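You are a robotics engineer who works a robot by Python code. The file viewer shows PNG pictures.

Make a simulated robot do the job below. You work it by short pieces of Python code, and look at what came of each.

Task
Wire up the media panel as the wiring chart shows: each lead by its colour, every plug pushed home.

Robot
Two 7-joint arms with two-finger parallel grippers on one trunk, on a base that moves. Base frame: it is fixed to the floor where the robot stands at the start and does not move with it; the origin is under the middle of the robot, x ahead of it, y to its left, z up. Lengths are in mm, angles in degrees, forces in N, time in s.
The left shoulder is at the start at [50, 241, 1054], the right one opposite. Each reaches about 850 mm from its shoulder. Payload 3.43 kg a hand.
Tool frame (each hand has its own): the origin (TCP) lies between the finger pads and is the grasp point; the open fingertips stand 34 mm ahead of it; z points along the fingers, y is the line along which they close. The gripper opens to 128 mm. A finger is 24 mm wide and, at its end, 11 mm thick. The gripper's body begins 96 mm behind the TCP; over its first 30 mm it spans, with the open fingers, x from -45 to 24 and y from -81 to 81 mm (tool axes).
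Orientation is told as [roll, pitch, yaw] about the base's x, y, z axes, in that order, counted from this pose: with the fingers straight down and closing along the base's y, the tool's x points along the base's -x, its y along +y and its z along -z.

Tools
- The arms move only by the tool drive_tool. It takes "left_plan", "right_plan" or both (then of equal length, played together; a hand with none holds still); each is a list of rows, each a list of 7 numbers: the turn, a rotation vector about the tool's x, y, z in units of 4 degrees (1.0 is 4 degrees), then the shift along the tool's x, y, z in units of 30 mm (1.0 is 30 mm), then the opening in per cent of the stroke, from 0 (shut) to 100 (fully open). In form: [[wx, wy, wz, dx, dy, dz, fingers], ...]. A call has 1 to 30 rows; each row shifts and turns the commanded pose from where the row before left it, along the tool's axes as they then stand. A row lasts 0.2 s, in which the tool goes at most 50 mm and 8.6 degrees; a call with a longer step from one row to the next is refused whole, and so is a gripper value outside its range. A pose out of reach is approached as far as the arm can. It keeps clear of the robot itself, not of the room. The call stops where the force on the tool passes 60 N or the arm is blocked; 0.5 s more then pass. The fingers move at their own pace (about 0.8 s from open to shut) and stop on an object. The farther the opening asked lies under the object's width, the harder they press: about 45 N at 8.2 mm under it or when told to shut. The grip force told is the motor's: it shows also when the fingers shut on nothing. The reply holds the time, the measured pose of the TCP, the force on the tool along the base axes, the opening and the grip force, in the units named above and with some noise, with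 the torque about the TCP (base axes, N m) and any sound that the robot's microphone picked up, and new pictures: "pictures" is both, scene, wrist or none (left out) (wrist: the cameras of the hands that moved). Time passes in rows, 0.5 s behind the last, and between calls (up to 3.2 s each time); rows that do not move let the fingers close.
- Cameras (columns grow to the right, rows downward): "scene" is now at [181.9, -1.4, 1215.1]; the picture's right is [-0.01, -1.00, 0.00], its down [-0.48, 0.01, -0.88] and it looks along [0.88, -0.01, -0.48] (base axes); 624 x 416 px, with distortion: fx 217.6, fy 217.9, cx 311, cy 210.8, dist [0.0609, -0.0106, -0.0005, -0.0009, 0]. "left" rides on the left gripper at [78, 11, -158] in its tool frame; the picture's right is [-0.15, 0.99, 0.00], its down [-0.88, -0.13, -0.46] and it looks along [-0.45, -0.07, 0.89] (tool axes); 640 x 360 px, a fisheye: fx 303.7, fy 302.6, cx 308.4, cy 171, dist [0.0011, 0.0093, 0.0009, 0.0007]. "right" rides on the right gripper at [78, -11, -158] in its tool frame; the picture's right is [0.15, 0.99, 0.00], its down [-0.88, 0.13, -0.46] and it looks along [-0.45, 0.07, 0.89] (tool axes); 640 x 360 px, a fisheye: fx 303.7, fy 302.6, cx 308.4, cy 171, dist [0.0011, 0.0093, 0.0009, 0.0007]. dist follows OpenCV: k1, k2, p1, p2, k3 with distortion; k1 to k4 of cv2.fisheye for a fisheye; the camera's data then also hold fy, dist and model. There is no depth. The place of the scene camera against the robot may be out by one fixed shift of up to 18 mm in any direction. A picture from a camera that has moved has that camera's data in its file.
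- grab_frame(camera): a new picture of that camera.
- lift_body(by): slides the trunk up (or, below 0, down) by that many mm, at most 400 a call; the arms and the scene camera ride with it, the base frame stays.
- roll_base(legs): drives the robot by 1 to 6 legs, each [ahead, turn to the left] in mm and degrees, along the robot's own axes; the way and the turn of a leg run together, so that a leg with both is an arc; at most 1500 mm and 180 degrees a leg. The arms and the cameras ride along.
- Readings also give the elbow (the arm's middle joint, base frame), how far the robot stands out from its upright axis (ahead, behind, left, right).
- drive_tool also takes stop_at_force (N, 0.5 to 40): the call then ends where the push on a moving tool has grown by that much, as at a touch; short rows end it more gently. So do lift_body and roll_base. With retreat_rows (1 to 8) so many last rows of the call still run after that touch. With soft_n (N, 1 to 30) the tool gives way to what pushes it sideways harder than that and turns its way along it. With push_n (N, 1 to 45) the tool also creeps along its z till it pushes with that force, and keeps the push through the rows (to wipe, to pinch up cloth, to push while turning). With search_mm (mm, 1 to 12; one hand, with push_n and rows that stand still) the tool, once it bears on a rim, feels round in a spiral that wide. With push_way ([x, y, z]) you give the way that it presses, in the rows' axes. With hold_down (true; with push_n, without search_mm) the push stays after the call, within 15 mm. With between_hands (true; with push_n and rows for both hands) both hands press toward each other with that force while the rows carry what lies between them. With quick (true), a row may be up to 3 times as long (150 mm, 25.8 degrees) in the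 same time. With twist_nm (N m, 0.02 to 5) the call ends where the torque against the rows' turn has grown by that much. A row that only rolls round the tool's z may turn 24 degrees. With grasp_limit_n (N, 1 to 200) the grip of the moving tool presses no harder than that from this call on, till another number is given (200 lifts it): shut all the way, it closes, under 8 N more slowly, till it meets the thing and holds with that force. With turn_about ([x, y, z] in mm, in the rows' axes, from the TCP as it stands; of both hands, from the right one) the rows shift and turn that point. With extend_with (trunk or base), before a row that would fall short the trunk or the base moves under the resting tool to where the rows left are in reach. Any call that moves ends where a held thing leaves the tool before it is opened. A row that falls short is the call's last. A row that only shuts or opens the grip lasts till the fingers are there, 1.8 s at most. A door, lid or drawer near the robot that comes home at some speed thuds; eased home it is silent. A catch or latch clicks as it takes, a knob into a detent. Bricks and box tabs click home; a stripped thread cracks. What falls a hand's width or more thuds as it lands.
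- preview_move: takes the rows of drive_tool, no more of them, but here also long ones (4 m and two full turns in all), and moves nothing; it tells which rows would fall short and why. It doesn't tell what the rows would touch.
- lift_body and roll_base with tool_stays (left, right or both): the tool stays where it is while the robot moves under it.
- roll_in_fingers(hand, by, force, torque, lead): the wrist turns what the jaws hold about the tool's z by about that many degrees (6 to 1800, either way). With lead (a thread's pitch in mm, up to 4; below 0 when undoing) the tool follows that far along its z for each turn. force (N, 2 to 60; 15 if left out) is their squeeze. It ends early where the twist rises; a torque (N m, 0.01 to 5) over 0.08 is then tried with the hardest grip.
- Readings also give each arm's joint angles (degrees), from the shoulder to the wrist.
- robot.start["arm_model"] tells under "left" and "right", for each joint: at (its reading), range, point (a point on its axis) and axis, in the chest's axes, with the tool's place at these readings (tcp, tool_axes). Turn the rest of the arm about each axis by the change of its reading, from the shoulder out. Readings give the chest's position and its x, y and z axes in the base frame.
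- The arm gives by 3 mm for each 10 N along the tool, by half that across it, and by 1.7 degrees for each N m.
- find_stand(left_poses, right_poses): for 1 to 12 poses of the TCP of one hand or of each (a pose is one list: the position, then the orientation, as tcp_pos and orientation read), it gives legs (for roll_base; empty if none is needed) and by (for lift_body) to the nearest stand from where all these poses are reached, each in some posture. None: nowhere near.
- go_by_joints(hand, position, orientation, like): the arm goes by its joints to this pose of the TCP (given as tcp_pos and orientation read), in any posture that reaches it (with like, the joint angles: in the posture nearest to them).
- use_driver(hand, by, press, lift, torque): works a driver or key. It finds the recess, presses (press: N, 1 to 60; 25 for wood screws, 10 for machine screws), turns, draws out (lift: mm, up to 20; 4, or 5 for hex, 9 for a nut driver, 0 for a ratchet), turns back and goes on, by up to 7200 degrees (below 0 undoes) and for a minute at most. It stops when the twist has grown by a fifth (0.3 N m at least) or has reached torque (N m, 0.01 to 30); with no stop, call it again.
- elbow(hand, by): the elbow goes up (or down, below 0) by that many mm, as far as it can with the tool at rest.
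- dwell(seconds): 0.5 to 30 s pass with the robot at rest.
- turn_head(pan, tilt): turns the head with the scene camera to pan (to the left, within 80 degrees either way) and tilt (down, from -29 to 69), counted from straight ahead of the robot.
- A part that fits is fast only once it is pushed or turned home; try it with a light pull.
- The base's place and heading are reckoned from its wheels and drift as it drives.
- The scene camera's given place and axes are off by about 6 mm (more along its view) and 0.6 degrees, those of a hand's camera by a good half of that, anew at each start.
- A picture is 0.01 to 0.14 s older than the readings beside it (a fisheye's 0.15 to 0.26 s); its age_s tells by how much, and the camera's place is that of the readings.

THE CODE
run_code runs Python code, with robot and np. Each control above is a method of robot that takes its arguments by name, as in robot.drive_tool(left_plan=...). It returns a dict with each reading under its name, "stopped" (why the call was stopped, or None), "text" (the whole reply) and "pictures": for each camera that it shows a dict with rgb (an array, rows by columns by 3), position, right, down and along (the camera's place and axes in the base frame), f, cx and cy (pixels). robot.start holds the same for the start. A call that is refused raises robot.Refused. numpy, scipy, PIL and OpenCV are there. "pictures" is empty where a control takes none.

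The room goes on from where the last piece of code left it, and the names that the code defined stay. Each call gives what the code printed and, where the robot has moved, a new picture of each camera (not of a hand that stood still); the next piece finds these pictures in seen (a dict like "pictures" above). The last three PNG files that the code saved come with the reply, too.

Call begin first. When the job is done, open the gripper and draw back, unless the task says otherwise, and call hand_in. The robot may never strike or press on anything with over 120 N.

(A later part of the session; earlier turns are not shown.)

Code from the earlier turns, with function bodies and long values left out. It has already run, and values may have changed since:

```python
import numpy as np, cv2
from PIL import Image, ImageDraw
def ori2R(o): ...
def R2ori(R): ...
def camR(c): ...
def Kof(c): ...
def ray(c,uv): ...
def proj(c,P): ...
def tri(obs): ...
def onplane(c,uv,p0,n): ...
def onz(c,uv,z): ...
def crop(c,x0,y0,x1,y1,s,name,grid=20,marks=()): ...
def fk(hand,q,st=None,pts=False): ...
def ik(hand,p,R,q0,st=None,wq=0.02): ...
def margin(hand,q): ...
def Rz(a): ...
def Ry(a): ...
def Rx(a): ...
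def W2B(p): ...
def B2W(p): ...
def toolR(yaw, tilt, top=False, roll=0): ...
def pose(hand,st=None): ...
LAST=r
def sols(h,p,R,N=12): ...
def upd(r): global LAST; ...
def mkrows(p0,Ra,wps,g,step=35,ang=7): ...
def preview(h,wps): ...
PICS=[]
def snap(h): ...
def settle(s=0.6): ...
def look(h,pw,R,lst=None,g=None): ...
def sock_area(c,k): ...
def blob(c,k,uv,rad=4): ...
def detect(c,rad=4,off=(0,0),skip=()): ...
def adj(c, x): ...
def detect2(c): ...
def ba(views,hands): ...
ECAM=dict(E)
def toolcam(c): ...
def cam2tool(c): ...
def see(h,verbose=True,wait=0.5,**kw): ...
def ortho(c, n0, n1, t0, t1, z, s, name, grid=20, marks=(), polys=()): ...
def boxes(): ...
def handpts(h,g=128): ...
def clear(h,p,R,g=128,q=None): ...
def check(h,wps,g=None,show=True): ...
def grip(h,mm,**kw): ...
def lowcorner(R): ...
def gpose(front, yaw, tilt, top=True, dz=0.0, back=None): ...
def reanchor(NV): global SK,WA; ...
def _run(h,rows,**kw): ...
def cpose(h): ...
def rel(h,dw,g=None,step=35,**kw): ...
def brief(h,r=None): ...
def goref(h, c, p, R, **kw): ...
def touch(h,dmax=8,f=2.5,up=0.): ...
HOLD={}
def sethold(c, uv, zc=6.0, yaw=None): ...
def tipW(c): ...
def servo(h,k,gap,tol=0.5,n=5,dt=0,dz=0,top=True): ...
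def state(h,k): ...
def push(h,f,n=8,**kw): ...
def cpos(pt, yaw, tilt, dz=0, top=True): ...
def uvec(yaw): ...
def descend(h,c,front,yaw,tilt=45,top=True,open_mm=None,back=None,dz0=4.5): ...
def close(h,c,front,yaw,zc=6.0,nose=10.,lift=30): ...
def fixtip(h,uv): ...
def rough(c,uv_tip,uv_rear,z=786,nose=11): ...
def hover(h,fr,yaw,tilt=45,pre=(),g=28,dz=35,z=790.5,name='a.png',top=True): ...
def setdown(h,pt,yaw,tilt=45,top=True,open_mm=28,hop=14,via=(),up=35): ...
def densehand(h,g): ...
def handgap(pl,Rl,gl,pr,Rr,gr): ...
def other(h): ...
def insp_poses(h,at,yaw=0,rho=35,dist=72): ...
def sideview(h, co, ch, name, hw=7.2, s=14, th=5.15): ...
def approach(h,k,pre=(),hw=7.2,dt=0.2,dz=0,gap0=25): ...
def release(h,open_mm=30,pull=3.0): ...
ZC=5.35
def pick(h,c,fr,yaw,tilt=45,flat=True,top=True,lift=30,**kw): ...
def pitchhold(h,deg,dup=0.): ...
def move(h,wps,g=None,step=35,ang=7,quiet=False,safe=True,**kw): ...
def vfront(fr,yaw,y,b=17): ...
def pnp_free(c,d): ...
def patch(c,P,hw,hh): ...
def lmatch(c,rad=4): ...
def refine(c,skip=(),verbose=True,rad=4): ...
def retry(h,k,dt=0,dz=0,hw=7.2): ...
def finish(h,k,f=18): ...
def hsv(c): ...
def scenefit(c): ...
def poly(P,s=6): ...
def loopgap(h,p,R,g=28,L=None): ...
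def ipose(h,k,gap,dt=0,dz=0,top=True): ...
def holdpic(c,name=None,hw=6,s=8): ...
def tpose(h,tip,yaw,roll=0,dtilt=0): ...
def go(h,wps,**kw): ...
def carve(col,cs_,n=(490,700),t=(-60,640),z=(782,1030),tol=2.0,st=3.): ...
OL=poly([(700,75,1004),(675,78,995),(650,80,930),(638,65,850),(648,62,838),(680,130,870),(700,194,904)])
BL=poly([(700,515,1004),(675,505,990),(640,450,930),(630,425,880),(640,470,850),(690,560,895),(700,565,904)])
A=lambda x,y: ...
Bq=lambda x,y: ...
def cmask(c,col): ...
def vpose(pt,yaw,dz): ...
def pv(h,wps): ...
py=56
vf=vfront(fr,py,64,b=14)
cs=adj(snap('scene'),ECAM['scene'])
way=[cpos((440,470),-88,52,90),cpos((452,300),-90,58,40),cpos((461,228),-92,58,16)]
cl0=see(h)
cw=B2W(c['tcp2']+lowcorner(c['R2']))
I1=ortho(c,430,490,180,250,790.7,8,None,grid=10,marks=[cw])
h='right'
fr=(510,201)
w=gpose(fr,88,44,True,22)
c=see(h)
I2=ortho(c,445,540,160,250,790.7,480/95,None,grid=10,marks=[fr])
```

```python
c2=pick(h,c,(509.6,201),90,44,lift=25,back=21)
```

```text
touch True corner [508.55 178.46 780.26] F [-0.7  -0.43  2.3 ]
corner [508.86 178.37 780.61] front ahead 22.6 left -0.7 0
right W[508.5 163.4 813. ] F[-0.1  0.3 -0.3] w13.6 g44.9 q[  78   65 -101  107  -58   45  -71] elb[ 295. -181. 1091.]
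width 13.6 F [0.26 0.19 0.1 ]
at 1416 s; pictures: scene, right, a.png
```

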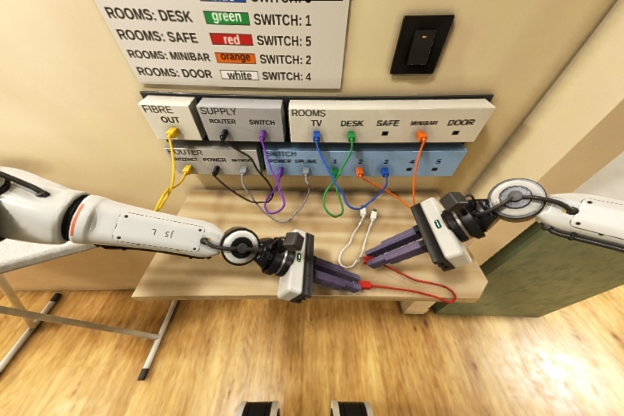

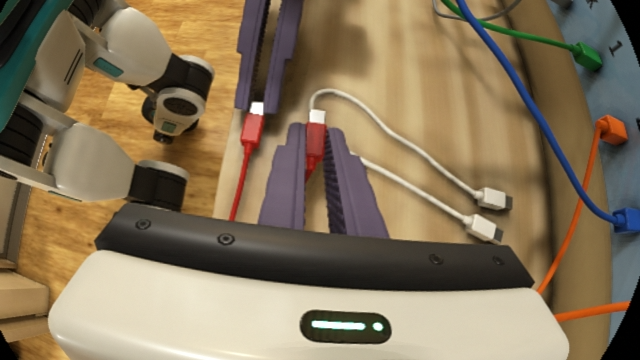

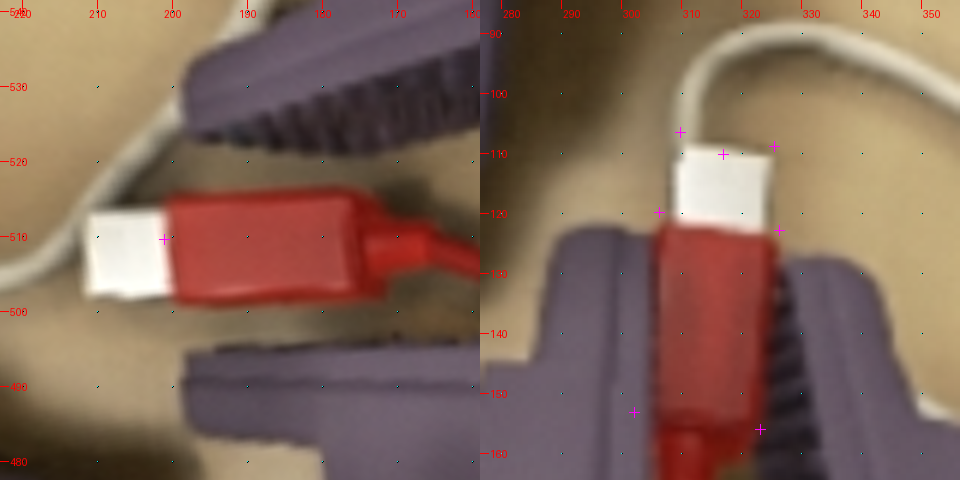

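```python
HOLD[h]['tip']=HOLD[h]['tip']-1.0*HOLD[h]['u']
GL=poly([(700,231,1004),(640,250,985),(595,290,950),(578,293,920),(595,270,890),(630,258,890),(700,259,904)])
BLU=poly([(700,129,904),(650,140,885),(600,180,875),(590,230,915),(620,290,975),(700,310,1004)])
PL=poly([(700,430,1004),(640,418,985),(560,392,955),(535,396,942),(545,415,925),(600,412,908),(700,400,904)])
LOOPS=np.vstack([PL,GL,BLU,OL,BL])
rel('left',(0,0,8),step=4)
go(h,[tpose(h,(530,150,850),75),tpose(h,(560,60,880),48)],step=10,ang=5,quiet=True)
w=cpos((470,160),-92,58,30); print(loopgap('left',*w,g=11),handgap(*w,11,*pose('right'),14)); go('left',[w],step=8,quiet=True); brief('left')
way=[tpose(h,(610,5,904),15),ipose(h,'s5',50)]
print([loopgap(h,*w,g=14) for w in way+[ipose(h,'s5',-12)]],[round(handgap(*pose('left'),11,*w,14)) for w in way]); check(h,way+[ipose(h,'s5',-12)])
go(h,way,step=10,ang=4); c=see(h); cl=see('left',verbose=False)
Image.fromarray(cl['rgb']).resize((1280,720),Image.LANCZOS).save('a.png')
```

```text
(8, array([   0.,    0., -236.]), array([535., 396., 942.])) 114.48870269675662
left W[471.9 180.5 839.1] F[0.  0.3 0.4] w10.8 g24.4 q[  90   16 -120  103  -54    4  -45] elb[ 457.  641. 1115.]
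[(81, array([ 12., -18.,  34.]), array([645.,  74., 896.])), (56, array([ 12., -26.,   8.]), array([649.,  79., 924.])), (43, array([ 24., -81., -96.]), array([675.,  78., 995.]))] [168, 155]
check [(4.2, ('panel', 'finger')), (44.7, ('wall', 'finger')), (76.6, ('panel', 'cam')), (77.4, ('stub', 'body'))] ikerr 0.0 margin 14 q [  87.   67.  -91.  109. -126.   56.   53.]
right W[626.6  -0.5 932.8] F[ 0.6 -0.   0.3] w13.6 g44.8 q[  84   76  -89  123 -130   59   58] elb[ 244. -204. 1119.]
   err 1.6 mm 0.5 deg
pic 399 marks 7 res 0.30 x [0.   0.04 1.01 0.02 0.06 0.08] tcpW [626.26  -2.09 933.74]
at 1429 s; pictures: scene, right, left, a.png
```

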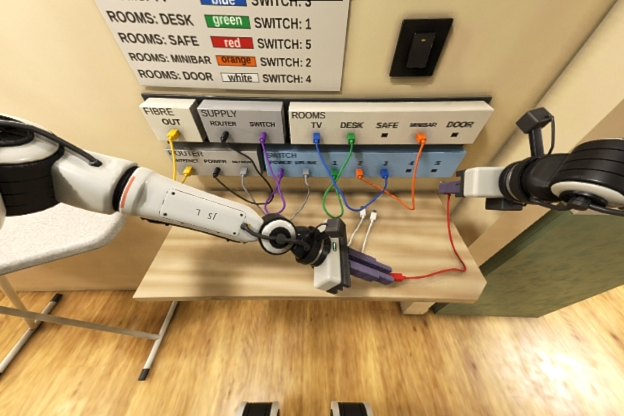

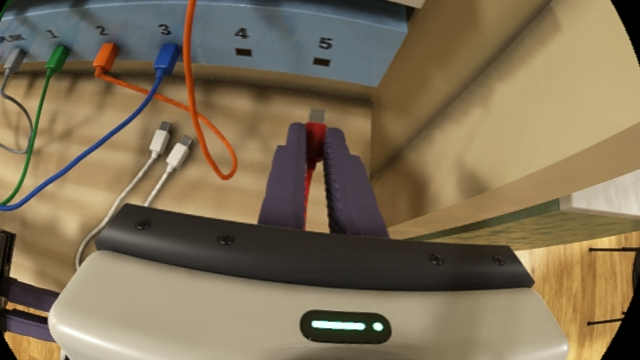

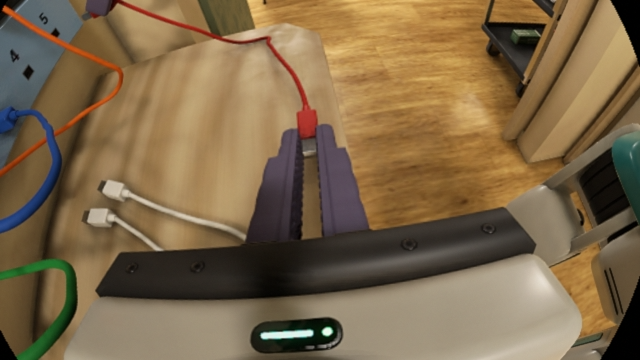

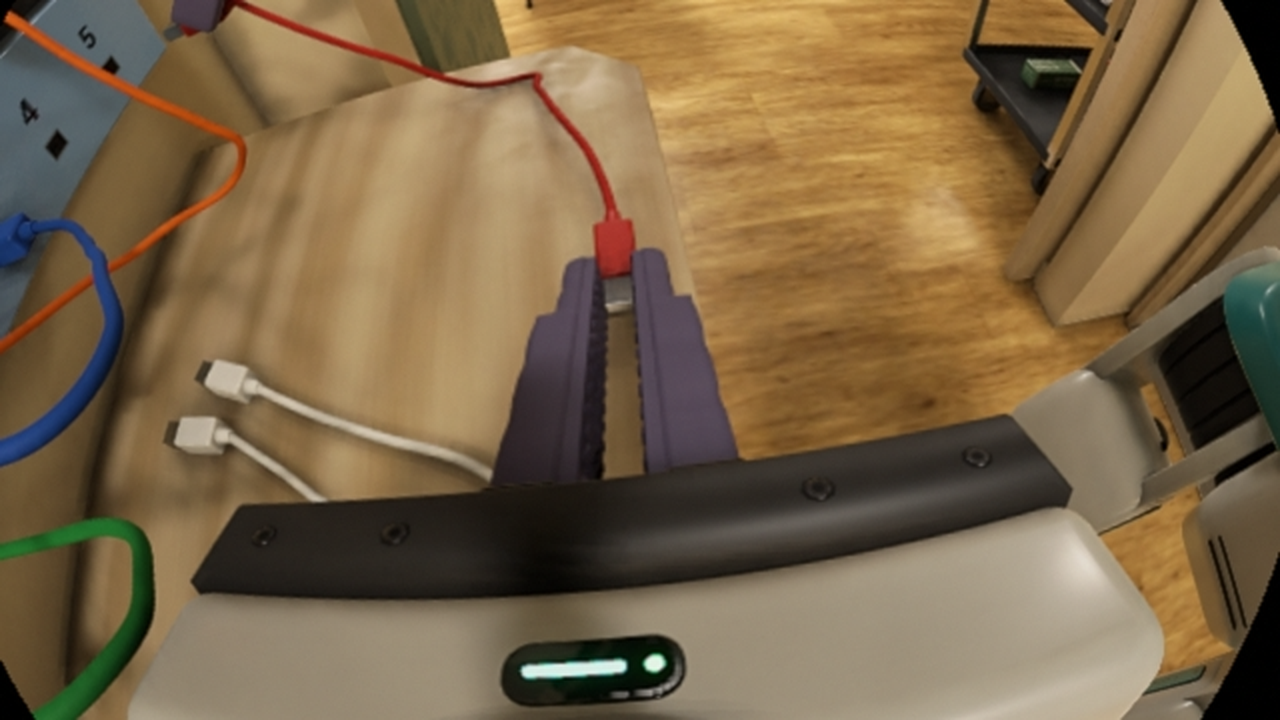

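```python
d=approach(h,'s5',dt=0); print(d)
```

```text
check [(41.2, ('panel', 'finger')), (81.7, ('wall', 'finger')), (84.2, ('stub', 'body')), (111.0, ('panel', 'cam'))] ikerr 0.0 margin 27 q [  84.   73.  -89.  117. -129.   58.   56.]
servo 6 err [21.57  0.55 -0.91] yaw -0.1 pitch 0.0 roll 0.2
servo 5 err [ 0.19  0.14 -0.2 ] yaw -0.1 pitch -0.1 roll 0.3
right W[681.8  -1.  929.8] F[-0.3  0.1 -0.9] w13.6 g45.1 q[  84   68  -87  111 -128   57   54] elb[ 284. -187. 1117.] | stopped in row 17 (right hand): the force on the tool changed by as much as was asked; the commanded pose now lies on the row's line, as far along as the tool got
nose - socket [ 5.92  0.03 -0.26] 6 F [-0.98  0.11 -0.7 ]
[ 5.92  0.03 -0.26]
at 1436 s; pictures: scene, right, a.png
```

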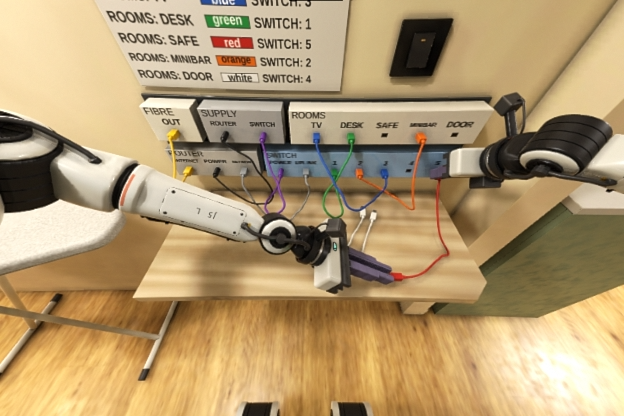

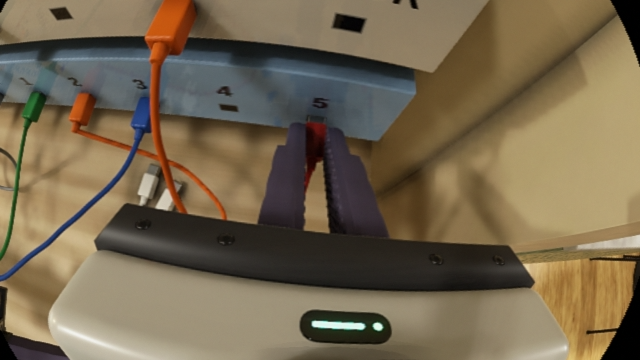

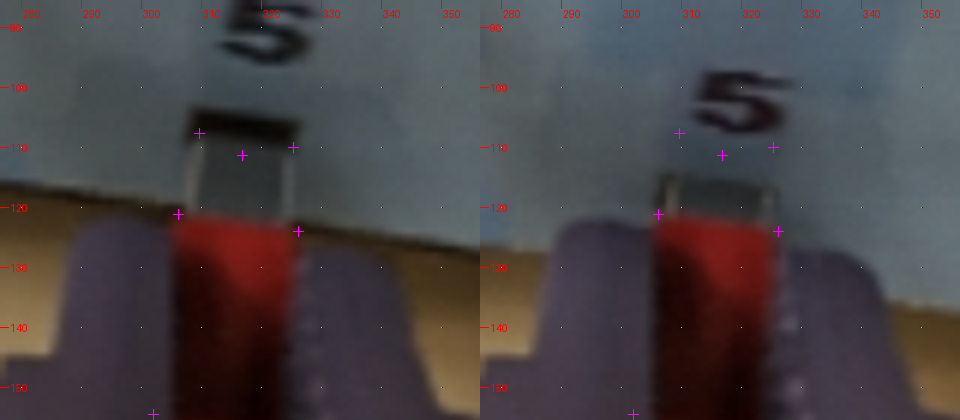

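```python
finish(h,'s5')
way=[cpos((540,0),35,42,190),cpos((470,20),80,44,120)]
print([loopgap(h,*w)[0] for w in way],[round(handgap(*pose('left'),11,*w,30)) for w in way]); go(h,way,step=15,quiet=True)
go('left',[cpos((465,170),-92,58,6)],step=6,quiet=True); touch('left',dmax=10); cl=see('left',verbose=False); cw=B2W(cl['tcp2']+lowcorner(cl['R2'])); print(cw)
I1=ortho(cl,435,495,120,190,790.7,8,None,grid=10,marks=[cw])
fr=(cw[0]-0.5,cw[1]-10.5); grip(h,26)
way=[cpos((462,80),86,45,55),gpose(fr,88,45,True,20,back=30)]
print([loopgap(h,*w)[0] for w in way],[round(handgap(*pose('left'),11,*w,26)) for w in way])
go(h,way,step=12,quiet=True); brief(h); c=see(h)
I2=ortho(c,435,495,120,190,790.7,8,None,grid=10,marks=[fr]); Image.fromarray(np.hstack([I1,I2])).save('a.png')
```

```text
right W[688.2  -0.8 931.4] F[-18.7  -0.1   2.8] w13.6 g44.7 q[  84   66  -87  108 -126   58   52] elb[ 292. -186. 1114.] | heard: snap
nose - socket [11.75  0.31 -0.22] 4 F [-18.01  -1.05   2.5 ]
pull [ 4.18  0.37 -1.  ] moved [-3.07 -0.23  0.  ] []
re-push [-8.77 -0.77 -0.2 ]
right W[688.9  -0.  930.4] F[ 0.1  0.8 -0.5] w29.4 g0.2 q[  83   67  -86  109 -127   58   53] elb[ 290. -185. 1112.]
[130, 154] [191, 137]
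touch True corner [465.08 169.47 780.07] F [ 0.47 -0.17  1.3 ]
[465.28 169.14 779.99]
[135, 106] [79, 20]
right W[461.7 111.8 829.8] F[ 0.8 -0.4  0.1] w26.6 g0.1 q[ 71  79 -94 114 -57  49 -75] elb[ 222. -208. 1103.]
pic 407 marks 0 res 0.00 x [0. 0. 0. 0. 0. 0.] tcpW [464.15 111.93 831.21]
at 1461 s; pictures: scene, right, left, b.png, a.png
```

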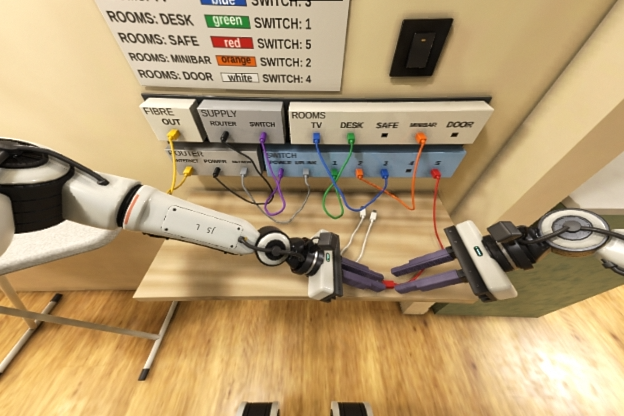

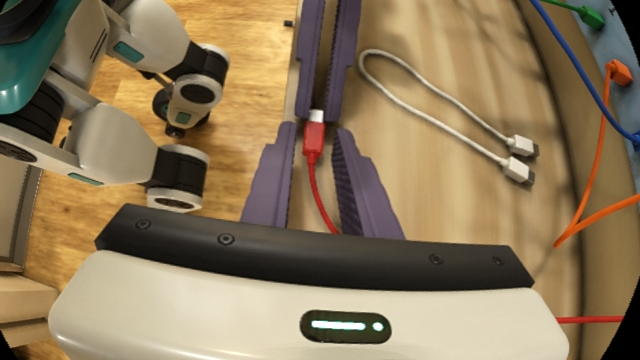

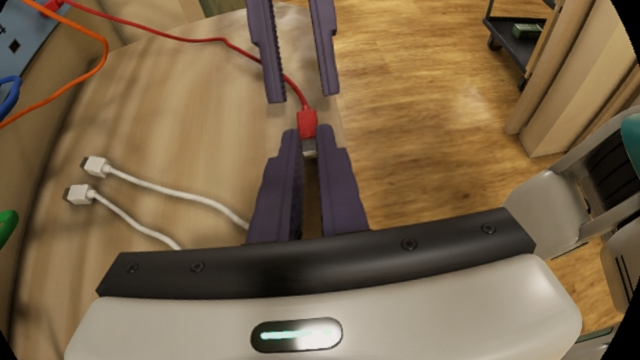

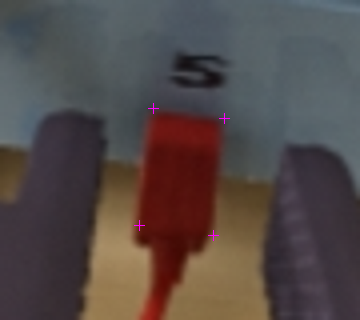

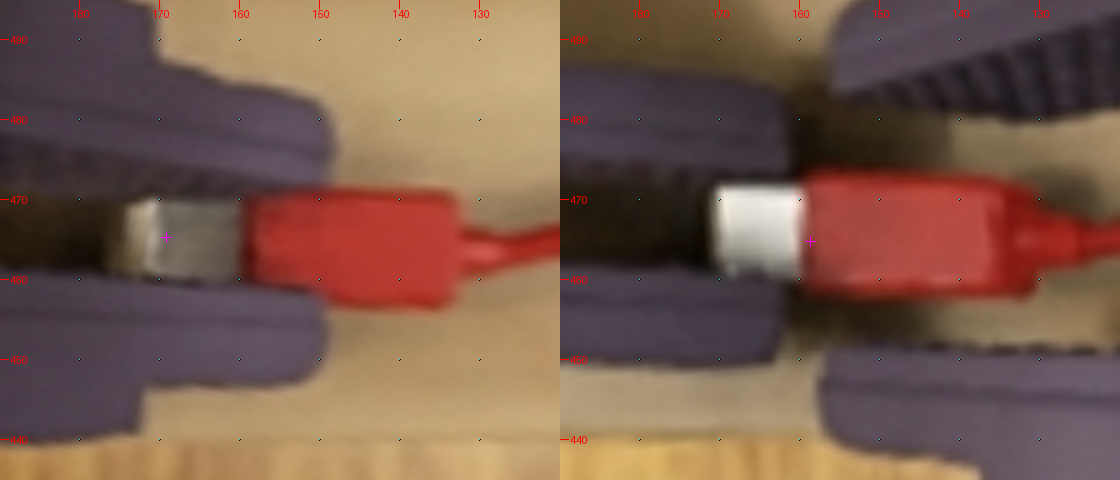

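```python
fr=(465.8,159.3)
c=descend(h,c,fr,88,45,back=22.5)
I1=ortho(c,434,498,117,181,790.7,7.5,None,grid=10,marks=[fr])
c2=close(h,c,fr,88,zc=ZC,nose=12,lift=0)
grip('left',22,grasp_limit_n=200); rel('left',(-8,30,12),step=8); brief('left')
rel(h,(0,0,20),step=8); c2=see(h,verbose=False); brief(h)
I2=holdpic(c2,s=6,hw=7.2).crop((0,0,480,480)); Image.fromarray(np.hstack([I1,I2])).save('a.png')
```

```text
touch True corner [464.44 136.94 780.81] F [ 0.57 -0.14  0.1 ]
corner [464.92 137.59 780.37] front ahead 21.7 left -0.1 0
right W[464.7 120.1 812.3] F[ 1.2 -0.1 -0.8] w13.9 g44.8 q[ 68  77 -95 113 -57  46 -77] elb[ 232. -207. 1096.]
width 13.9 F [ 1.22 -0.56 -0.2 ]
left W[459.8 221.2 821.5] F[0.3 0.4 0. ] w21.7 g0.0 q[  87   23 -122  107  -57    3  -48] elb[ 441.  676. 1104.]
right W[463.5 122.4 831.8] F[-0.   0.7 -0.6] w13.9 g45.2 q[ 70  78 -93 115 -57  48 -75] elb[ 224. -206. 1100.]
at 1475 s; pictures: scene, right, left, a.png
```

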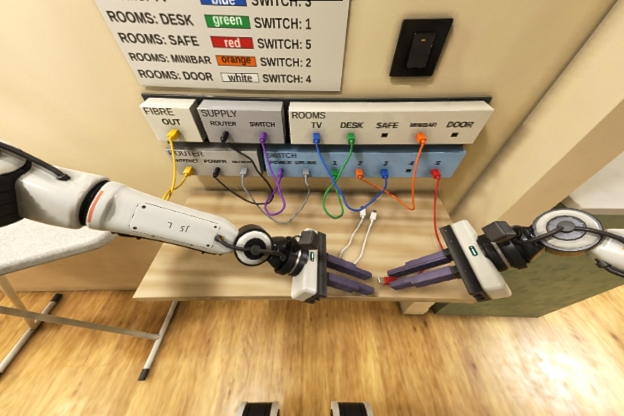

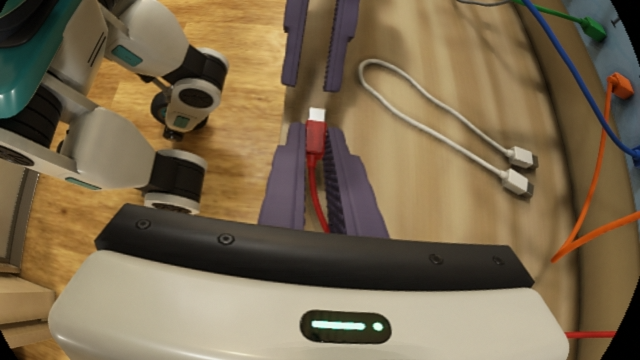

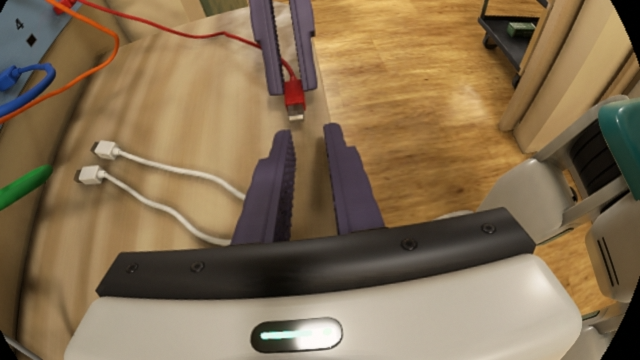

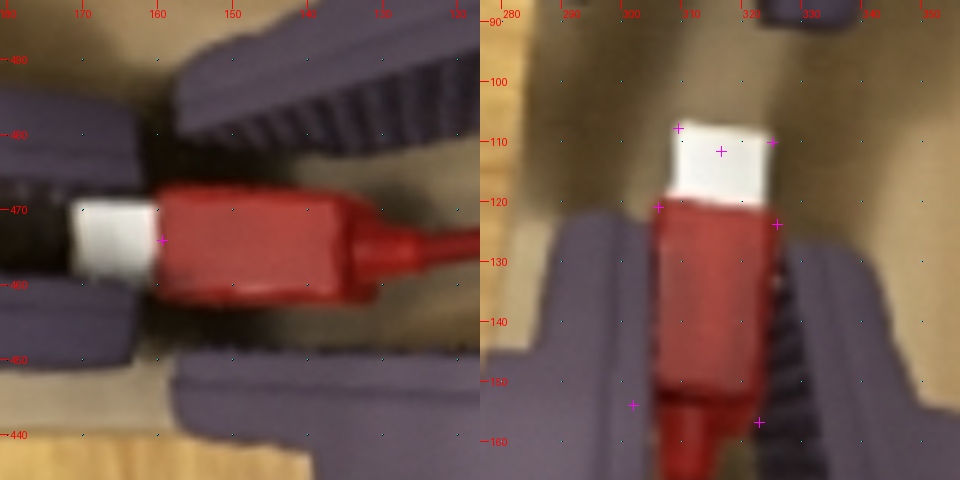

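```python
HOLD[h]['tip']=HOLD[h]['tip']+1.0*HOLD[h]['u']
go('left',[cpos((435,330),-88,55,50),cpos((440,480),-88,50,80),(W2B((440,650,960)),toolR(-72,52,True))],step=20,quiet=True)
way=[tpose(h,(475,160,900),80),tpose(h,(520,150,1020),55),tpose(h,(600,152,1040),18),ipose(h,'safe',50,dz=5)]
print([loopgap(h,*w,g=14)[0] for w in way+[ipose(h,'safe',-12)]]); check(h,way+[ipose(h,'safe',-12)]); print(pv(h,way+[ipose(h,'safe',-12)]))
go(h,way,step=12,ang=5)
d=approach(h,'safe',dt=0); print(d)
```

```text
[123, 159, 115, 65, 53]
check [(5.7, ('panel', 'finger')), (46.2, ('wall', 'finger')), (66.7, ('sw', 'finger')), (67.0, ('shelf', 'finger'))] ikerr 0.0 margin 7 q [  94.   44.  -83.  111. -125.   80.   68.]
every row is in reach
right W[ 624.6  153.6 1036.3] F[ 0.1 -1.   0.1] w13.9 g45.3 q[  97   49  -83  124 -123   86   75] elb[ 368. -128. 1158.]
   err 1.0 mm 0.3 deg
check [(42.7, ('panel', 'finger')), (83.2, ('wall', 'finger')), (91.9, ('sw', 'finger')), (134.1, ('sw', 'cam'))] ikerr 0.0 margin 25 q [  96.   48.  -84.  119. -124.   83.   72.]
servo 11 err [22.97 -1.32  0.34] yaw 0.0 pitch -0.1 roll 0.2
servo 8 err [-1.57  0.03  0.34] yaw 0.1 pitch -0.1 roll -0.3
servo 8 err [-0.58  0.21 -0.68] yaw 0.0 pitch -0.0 roll -0.3
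servo 8 err [-0.57  0.06  0.47] yaw 0.0 pitch -0.0 roll -0.3
right W[ 681.2  153.9 1031.8] F[0.  2.6 0.6] w13.9 g45.5 q[  95   45  -83  112 -124   80   68] elb[ 380. -116. 1151.] | stopped in row 19 (right hand): the force on the tool changed by as much as was asked; the commanded pose now lies on the row's line, as far along as the tool got
nose - socket [ 5.54 -0.38 -0.4 ] 9 F [ 0.24  3.22 -0.8 ]
[ 5.54 -0.38 -0.4 ]
at 1498 s; pictures: scene, right, left, a.png
```

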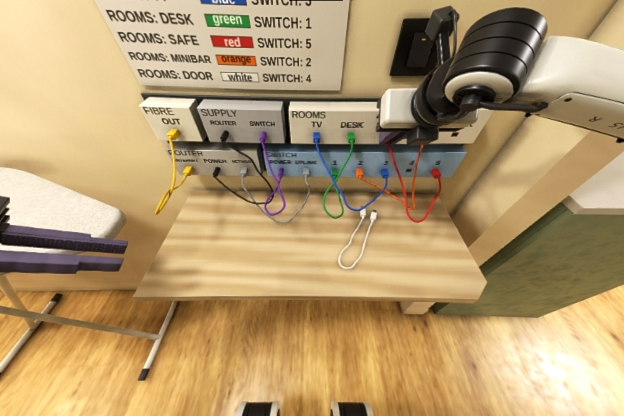

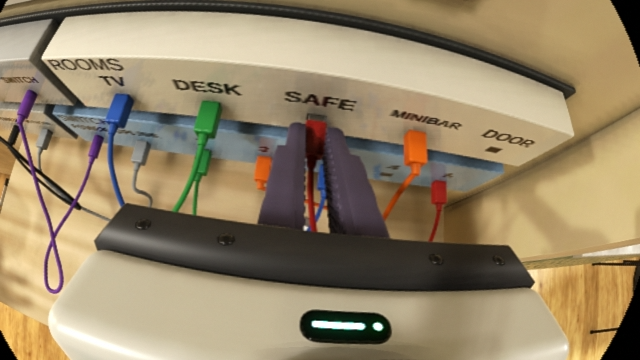

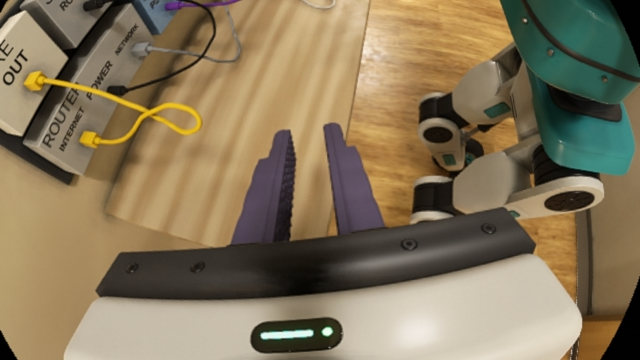

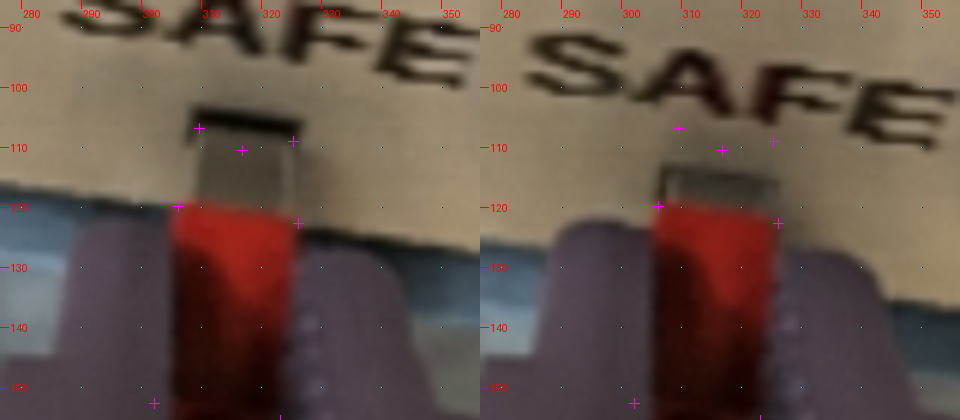

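```python
finish(h,'safe')
V=[]
for w in [cpos((560,100),10,38,290),cpos((490,20),65,42,170)]:
    print(loopgap(h,*w)[0]); go(h,[w],step=20,quiet=True); V.append(see(h))
cs=adj(snap('scene'),ECAM['scene'])
Image.fromarray(np.vstack([cv2.resize(v['rgb'][:260,60:640],None,fx=2,fy=2,interpolation=cv2.INTER_CUBIC) for v in V])).save('a.png')
```

```text
right W[ 687.4  153.4 1030.9] F[-18.9   0.4   1.7] w13.9 g45.6 q[  95   44  -83  110 -124   80   67] elb[ 384. -115. 1150.] | heard: snap
nose - socket [11.15 -0.36 -0.44] 9 F [-19.54   0.14   2.  ]
pull [ 4.2   3.31 -0.8 ] moved [-3.42 -0.45  0.4 ] []
re-push [-10.69   1.67   1.1 ]
right W[ 687.4  151.4 1029. ] F[-0.5 -0.1 -0.5] w29.6 g0.1 q[  94   45  -83  111 -125   80   68] elb[ 382. -116. 1149.]
129
pic 419 marks 4 res 0.30 x [ 0.13  0.51  0.87 -0.08  0.16 -0.  ] tcpW [ 551.31   97.89 1102.85]
145
pic 420 marks 6 res 0.30 x [ 0.74  0.59  0.49 -0.09  0.08  0.06] tcpW [483.96   5.91 983.01]
at 1512 s; pictures: scene, right, b.png, a.png
```

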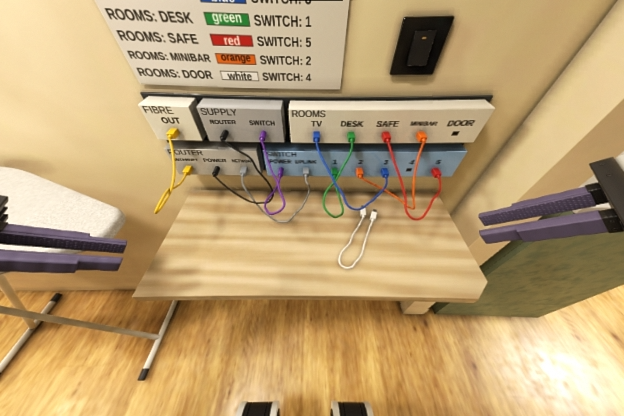

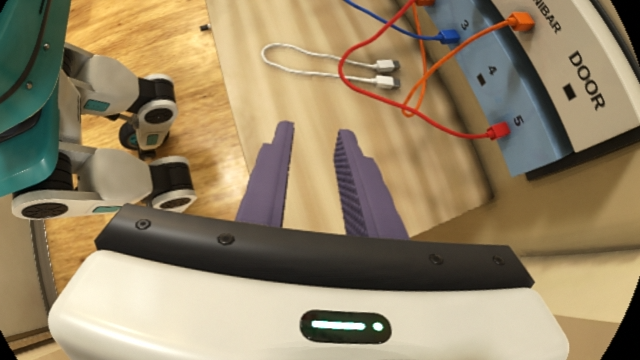

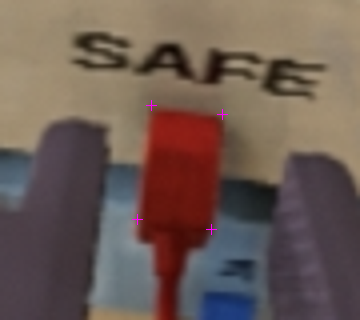

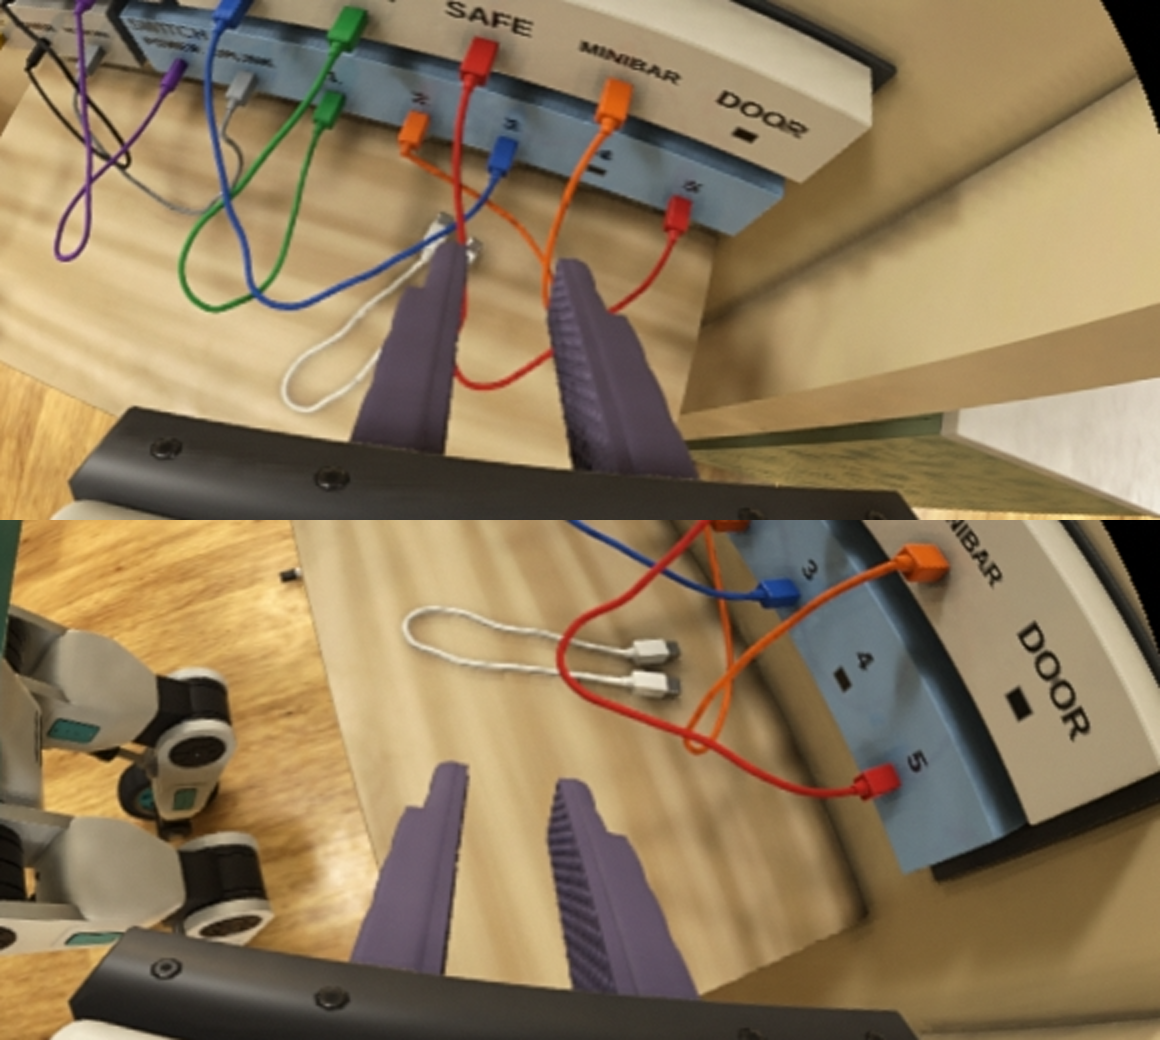

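```python
def cmask2(c,col):
    Hh,S,Vv=hsv(c).transpose(2,0,1)
    return {'red':((Hh<5)|(Hh>172))&(S>140),'orange':(Hh>5)&(Hh<15)&(S>185)&(Vv>120),'blue':(Hh>105)&(Hh<125)&(S>130)}[col]
cmask_old=cmask
cmask=lambda c,col: cmask2(c,col) if col in('red','orange','blue') else cmask_old(c,col)
P=carve('red',[cs,V[0],V[1]],n=(520,700),t=(-20,170),z=(840,1020),tol=1.6,st=2.)
if len(P)<50: P=carve('red',[cs,V[1]],n=(520,700),t=(-20,170),z=(840,1020),tol=1.1,st=2.)
for t in range(-10,160,15):
    Q=P[(P[:,1]>=t)&(P[:,1]<t+4)]
    if len(Q): print('red',t,len(Q),Q.min(0),Q.max(0))
P=carve('orange',[V[0],V[1]],n=(600,700),t=(40,110),z=(820,1010),tol=1.1,st=2.)
P2=carve('orange',[cs,V[1]],n=(600,700),t=(40,110),z=(820,1010),tol=1.1,st=2.)
S_=set(map(tuple,P2)); P=np.array([p for p in P if tuple(p) in S_])
for z in range(830,1010,20):
    Q=P[(P[:,2]>=z)&(P[:,2]<z+4)]
    if len(Q): print('orange',z,len(Q),Q.min(0),Q.max(0))
print('red apex',B2W(tri([(cs,(416,219)),(V[0],(302,193)),(V[1],(341,70))])[0]))
print('blue apex',B2W(tri([(cs,(361,210)),(V[0],(203,153))])[0]))
```

```text
red 5 27 [690.   6. 904.] [698.   6. 922.]
orange 850 51 [680.  92. 850.] [692. 108. 852.]
orange 930 19 [652.  80. 930.] [662.  84. 932.]
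orange 990 15 [682.  78. 990.] [694.  80. 992.]
red apex [553.14  99.22 910.45]
blue apex [559.93 219.77 928.98]
at 1512 s; pictures: none, as the robot has not moved
```

```python
RL=poly([(700,-1,904),(640,25,890),(580,65,890),(553,99,910),(590,135,965),(640,148,995),(700,153,1004)])
BLU=poly([(700,129,904),(650,140,885),(590,185,895),(560,220,929),(600,270,975),(700,310,1004)])
LOOPS=np.vstack([PL,GL,BLU,OL,BL,RL])
ortho(V[1],480,720,100,300,784,3.5,'b.png',grid=20)
h='left'; way=[cpos((450,480),-82,40,80),cpos((475,330),-65,38,45),cpos((540,246),-40,38,20)]
print([loopgap(h,*w,g=16)[0] for w in way]); check(h,way); grip(h,16)
go(h,way,step=20,quiet=True); brief(h); c=see(h); cw=B2W(c['tcp2']+lowcorner(c['R2'])); print(cw)
ortho(c,495,585,200,290,783,7,'a.png',grid=10,marks=[cw])
```

```text
[100, 19, 33]
check [(20.0, ('shelf', 'finger')), (102.1, ('shelf', 'body')), (117.0, ('board', 'body')), (151.8, ('shelf', 'wrist'))] ikerr 0.0 margin 10 q [  79.   17. -100.  114. -140.   65.   69.]
left W[530.2 252.9 831.7] F[ 0.2  0.5 -0.1] w15.8 g0.1 q[  81   16 -103  113 -141   64   72] elb[ 450.  639. 1075.]
pic 422 marks 0 res 0.00 x [0. 0. 0. 0. 0. 0.] tcpW [530.71 253.61 831.59]
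[539.65 246.35 797.42]
at 1518 s; pictures: scene, left, b.png, a.png
```

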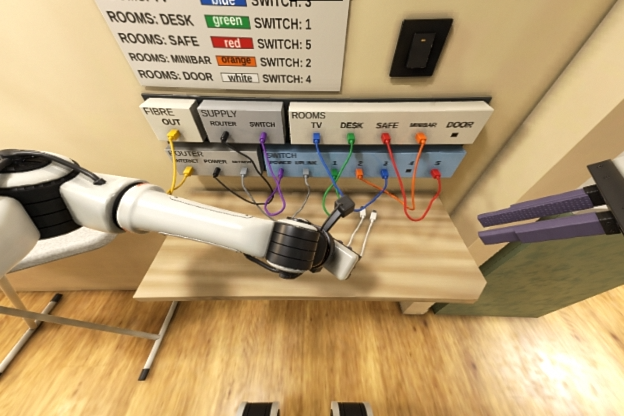

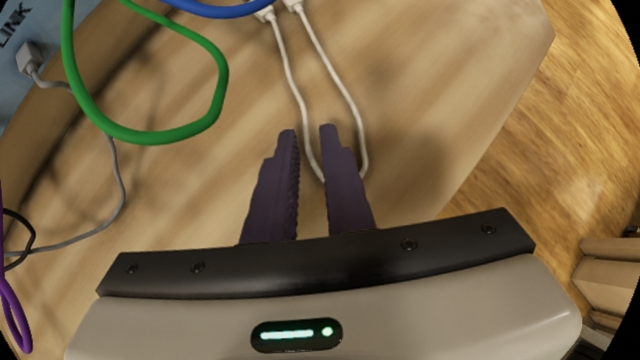

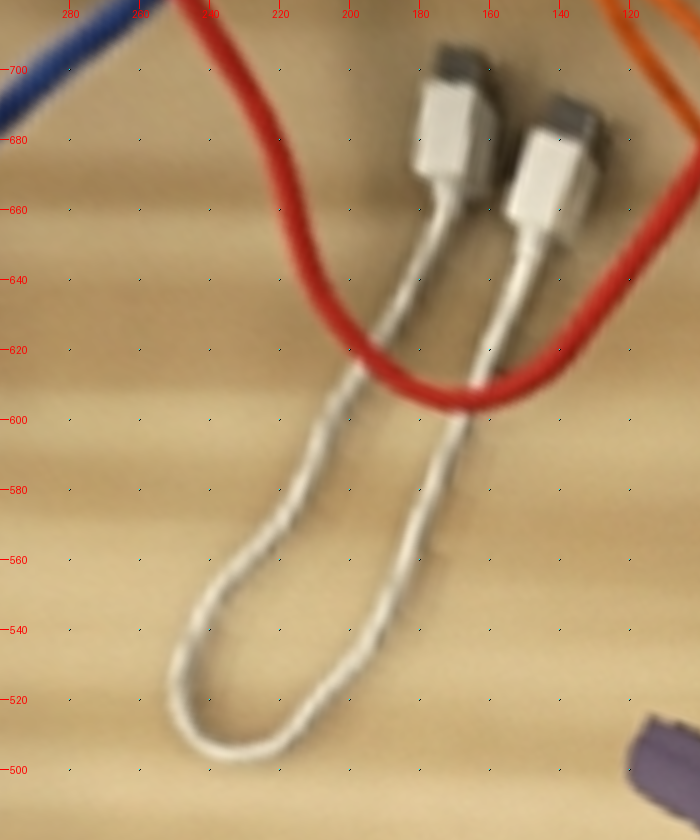

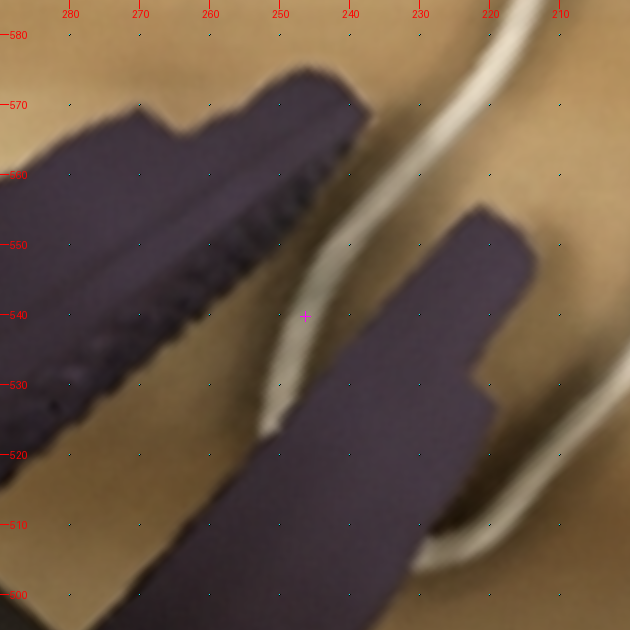

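```python
rel(h,(5,-1.5,-11),step=5); touch(h,dmax=10); grip(h,0); brief(h)
way=[cpos((544,245),-40,38,4),cpos((428,250),-36,34,3)]; check(h,way)
go(h,way,step=8,quiet=True); brief(h); grip(h,14); rel(h,(0,0,25),step=8); c=see(h,verbose=False)
cs=adj(snap('scene'),ECAM['scene']); ortho(c,440,620,130,300,790.7,5,'a.png',grid=10)
```

```text
touch True corner [544.01 245.45 780.92] F [-0.23 -0.28  1.1 ]
left W[535.4 252.2 815.1] F[ 0.2 -0.6 -0.4] w2.6 g45.1 q[  79   16 -104  111 -143   62   71] elb[ 446.  639. 1067.]
check [(3.3, ('shelf', 'finger')), (86.1, ('shelf', 'body')), (135.8, ('shelf', 'wrist')), (168.0, ('panel', 'body'))] ikerr 0.0 margin 18 q [  75.    9. -105.  126. -146.   83.   88.]
left W[420.9 254.3 818.3] F[ 1.  -0.4 -0.1] w2.6 g45.3 q[  75    8 -104  126 -145   83   87] elb[ 449.  597. 1046.]
at 1529 s; pictures: scene, left, a.png
```

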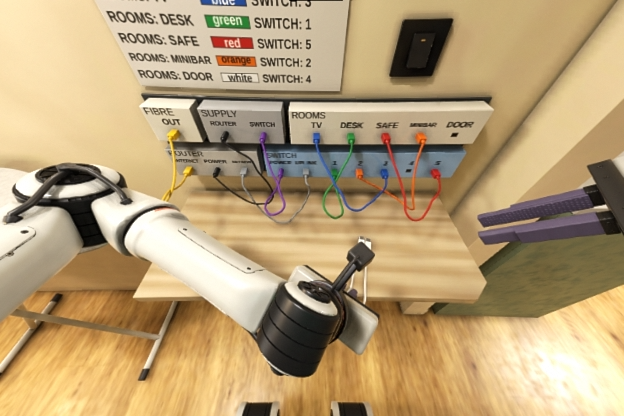

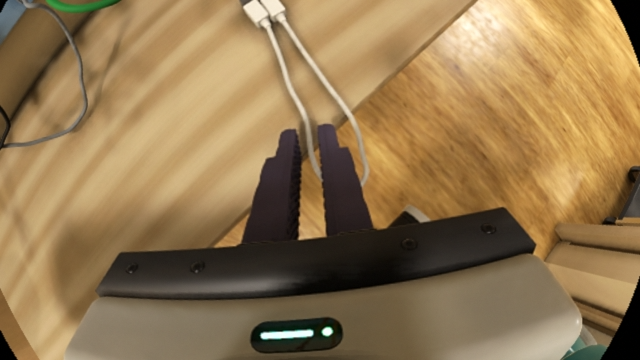

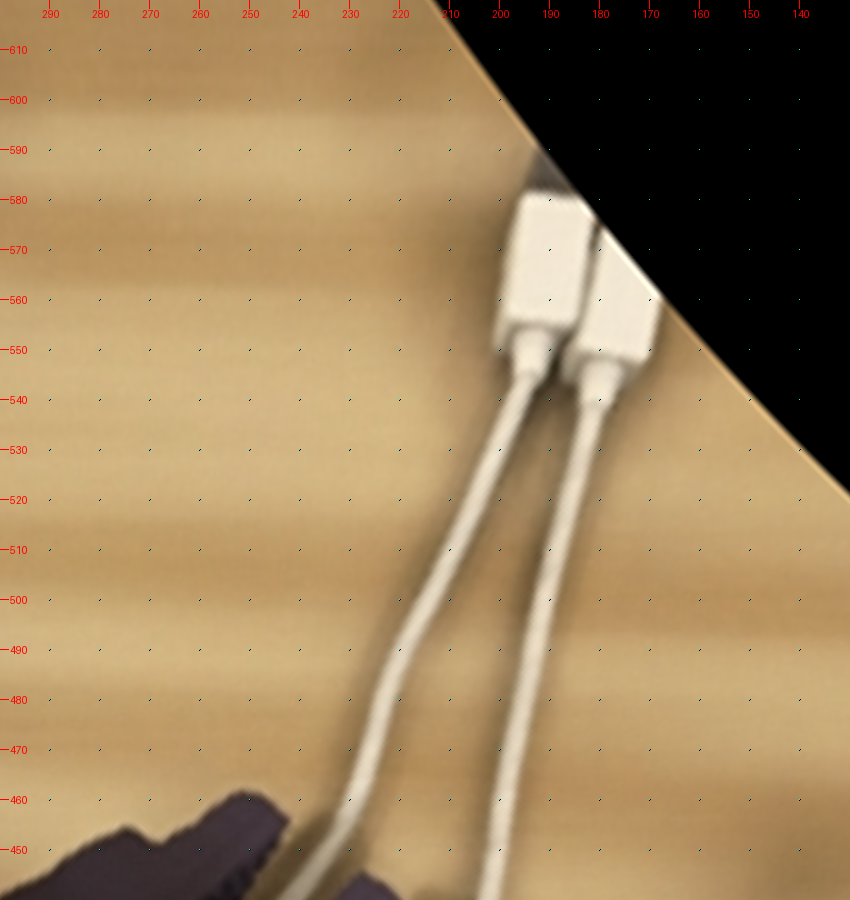

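```python
off=B2W(c['tcp']-c['tcp2']); grip(h,12)
go(h,[cpos((500+off[0],215+off[1]),-28,36,14)],step=10,quiet=True); c=see(h,verbose=False); cw=B2W(c['tcp2']+lowcorner(c['R2'])); print(cw)
rel(h,(0,215-cw[1],-8),step=4); touch(h,dmax=10); grip(h,0); brief(h)
if 1.5<LAST[h+'_gripper_width']<4.5:
    go(h,[cpos((500,215),-28,36,5),cpos((502,248),-14,36,5),cpos((492,250),-14,36,3)],step=4,ang=3,quiet=True)
grip(h,12); rel(h,(0,0,25),step=8); c=see(h,verbose=False)
ortho(c,460,610,140,290,790.7,6,'a.png',grid=10)
```

```text
[501.22 214.01 790.06]
touch True corner [501.35 215.11 780.11] F [-0.82  0.27 -0.8 ]
left W[492.1 220.2 814.6] F[ 0.4 -1.6  0.7] w1.9 g44.9 q[  75    4 -102  110 -145   80   86] elb[ 447.  570. 1045.]
at 1542 s; pictures: scene, left, a.png
```

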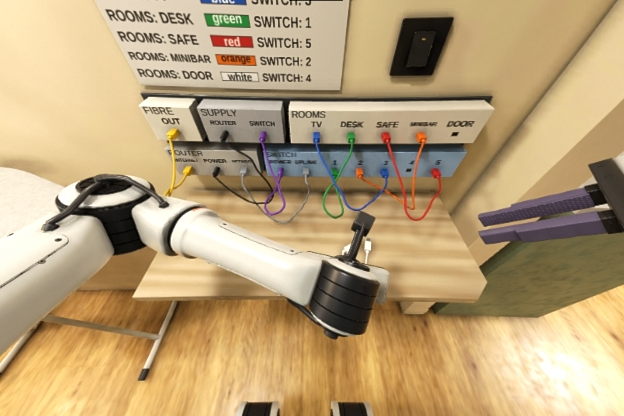

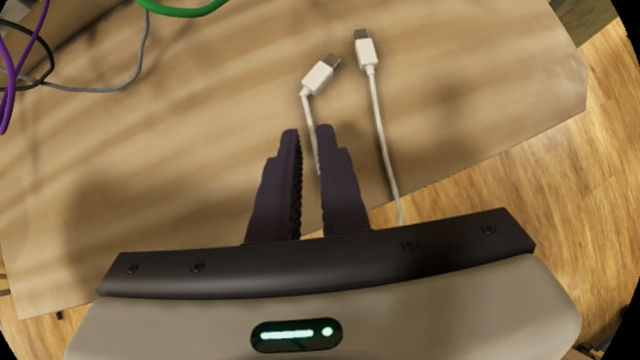

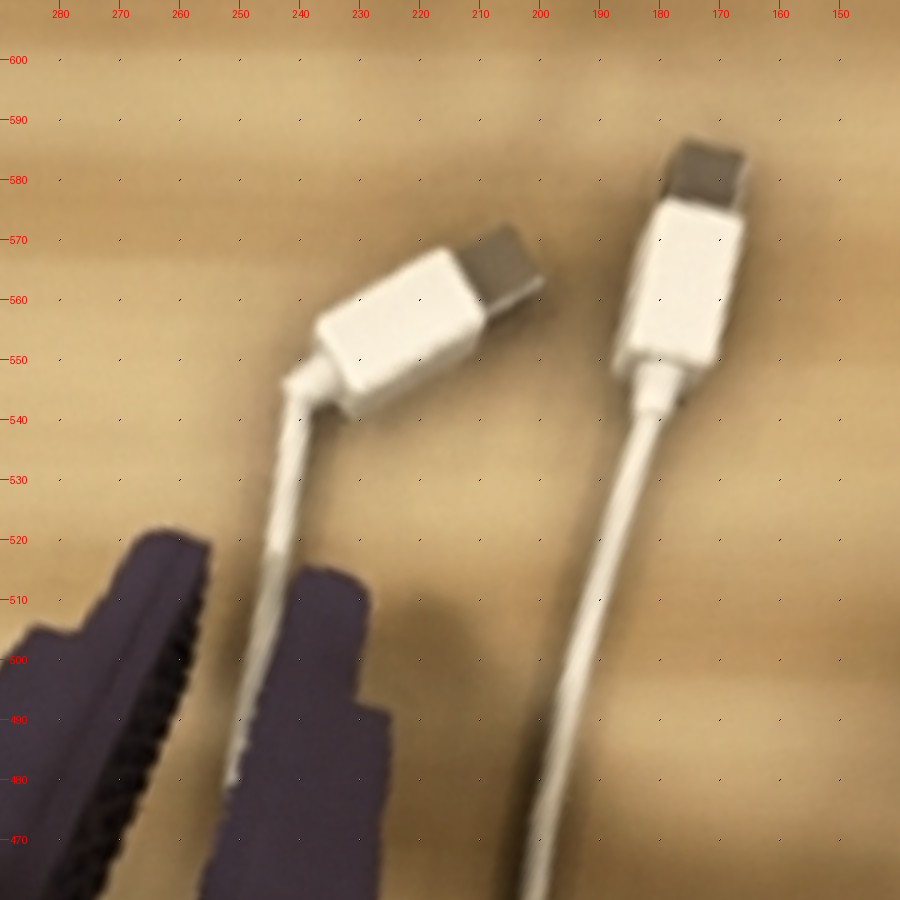

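```python
go('left',[cpos((480,330),-55,38,55),cpos((450,480),-82,42,85),(W2B((440,650,960)),toolR(-72,52,True))],step=20,quiet=True)
h='right'; fr=(562.5,212.5); py=-60
for yaw,tilt in ((-42,30),(-42,36),(-48,30),(-42,42)):
    way=[cpos((500,110),45,35,120),cpos((530,200),0,32,70),gpose(vfront(fr,py,yaw,b=14),yaw,tilt,True,22),gpose(vfront(fr,py,yaw,b=14),yaw,tilt,True,0)]
    print(yaw,tilt,pv(h,way),[loopgap(h,*w)[0] for w in way]); check(h,way)
```

```text
-42 30 every row is in reach [23, 44, 19, 18]
check [(0.0, ('shelf', 'finger')), (96.1, ('shelf', 'body')), (146.8, ('panel', 'body')), (147.2, ('shelf', 'wrist'))] ikerr 0.0 margin 1 q [  68.   18.  -87.  107. -135.  111.  125.]
-42 36 every row is in reach [23, 44, 28, 30]
check [(0.0, ('shelf', 'finger')), (85.8, ('shelf', 'body')), (136.0, ('shelf', 'wrist')), (149.5, ('stub', 'body'))] ikerr 0.0 margin 0 q [  71.   15.  -93.  107. -137.  113.  130.]
-48 30 every row is in reach [23, 44, 13, 12]
check [(0.0, ('shelf', 'finger')), (96.1, ('shelf', 'body')), (137.6, ('panel', 'body')), (147.2, ('shelf', 'wrist'))] ikerr 0.0 margin 0 q [  69.   16.  -87.  104. -133.  113.  130.]
-42 42 every row is in reach [23, 44, 33, 41]
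check [(0.0, ('shelf', 'finger')), (74.5, ('shelf', 'body')), (122.8, ('shelf', 'wrist')), (149.5, ('stub', 'body'))] ikerr 0.0 margin 0 q [  75.   11. -101.  106. -136.  113.  136.]
at 1547 s; pictures: scene, left
```

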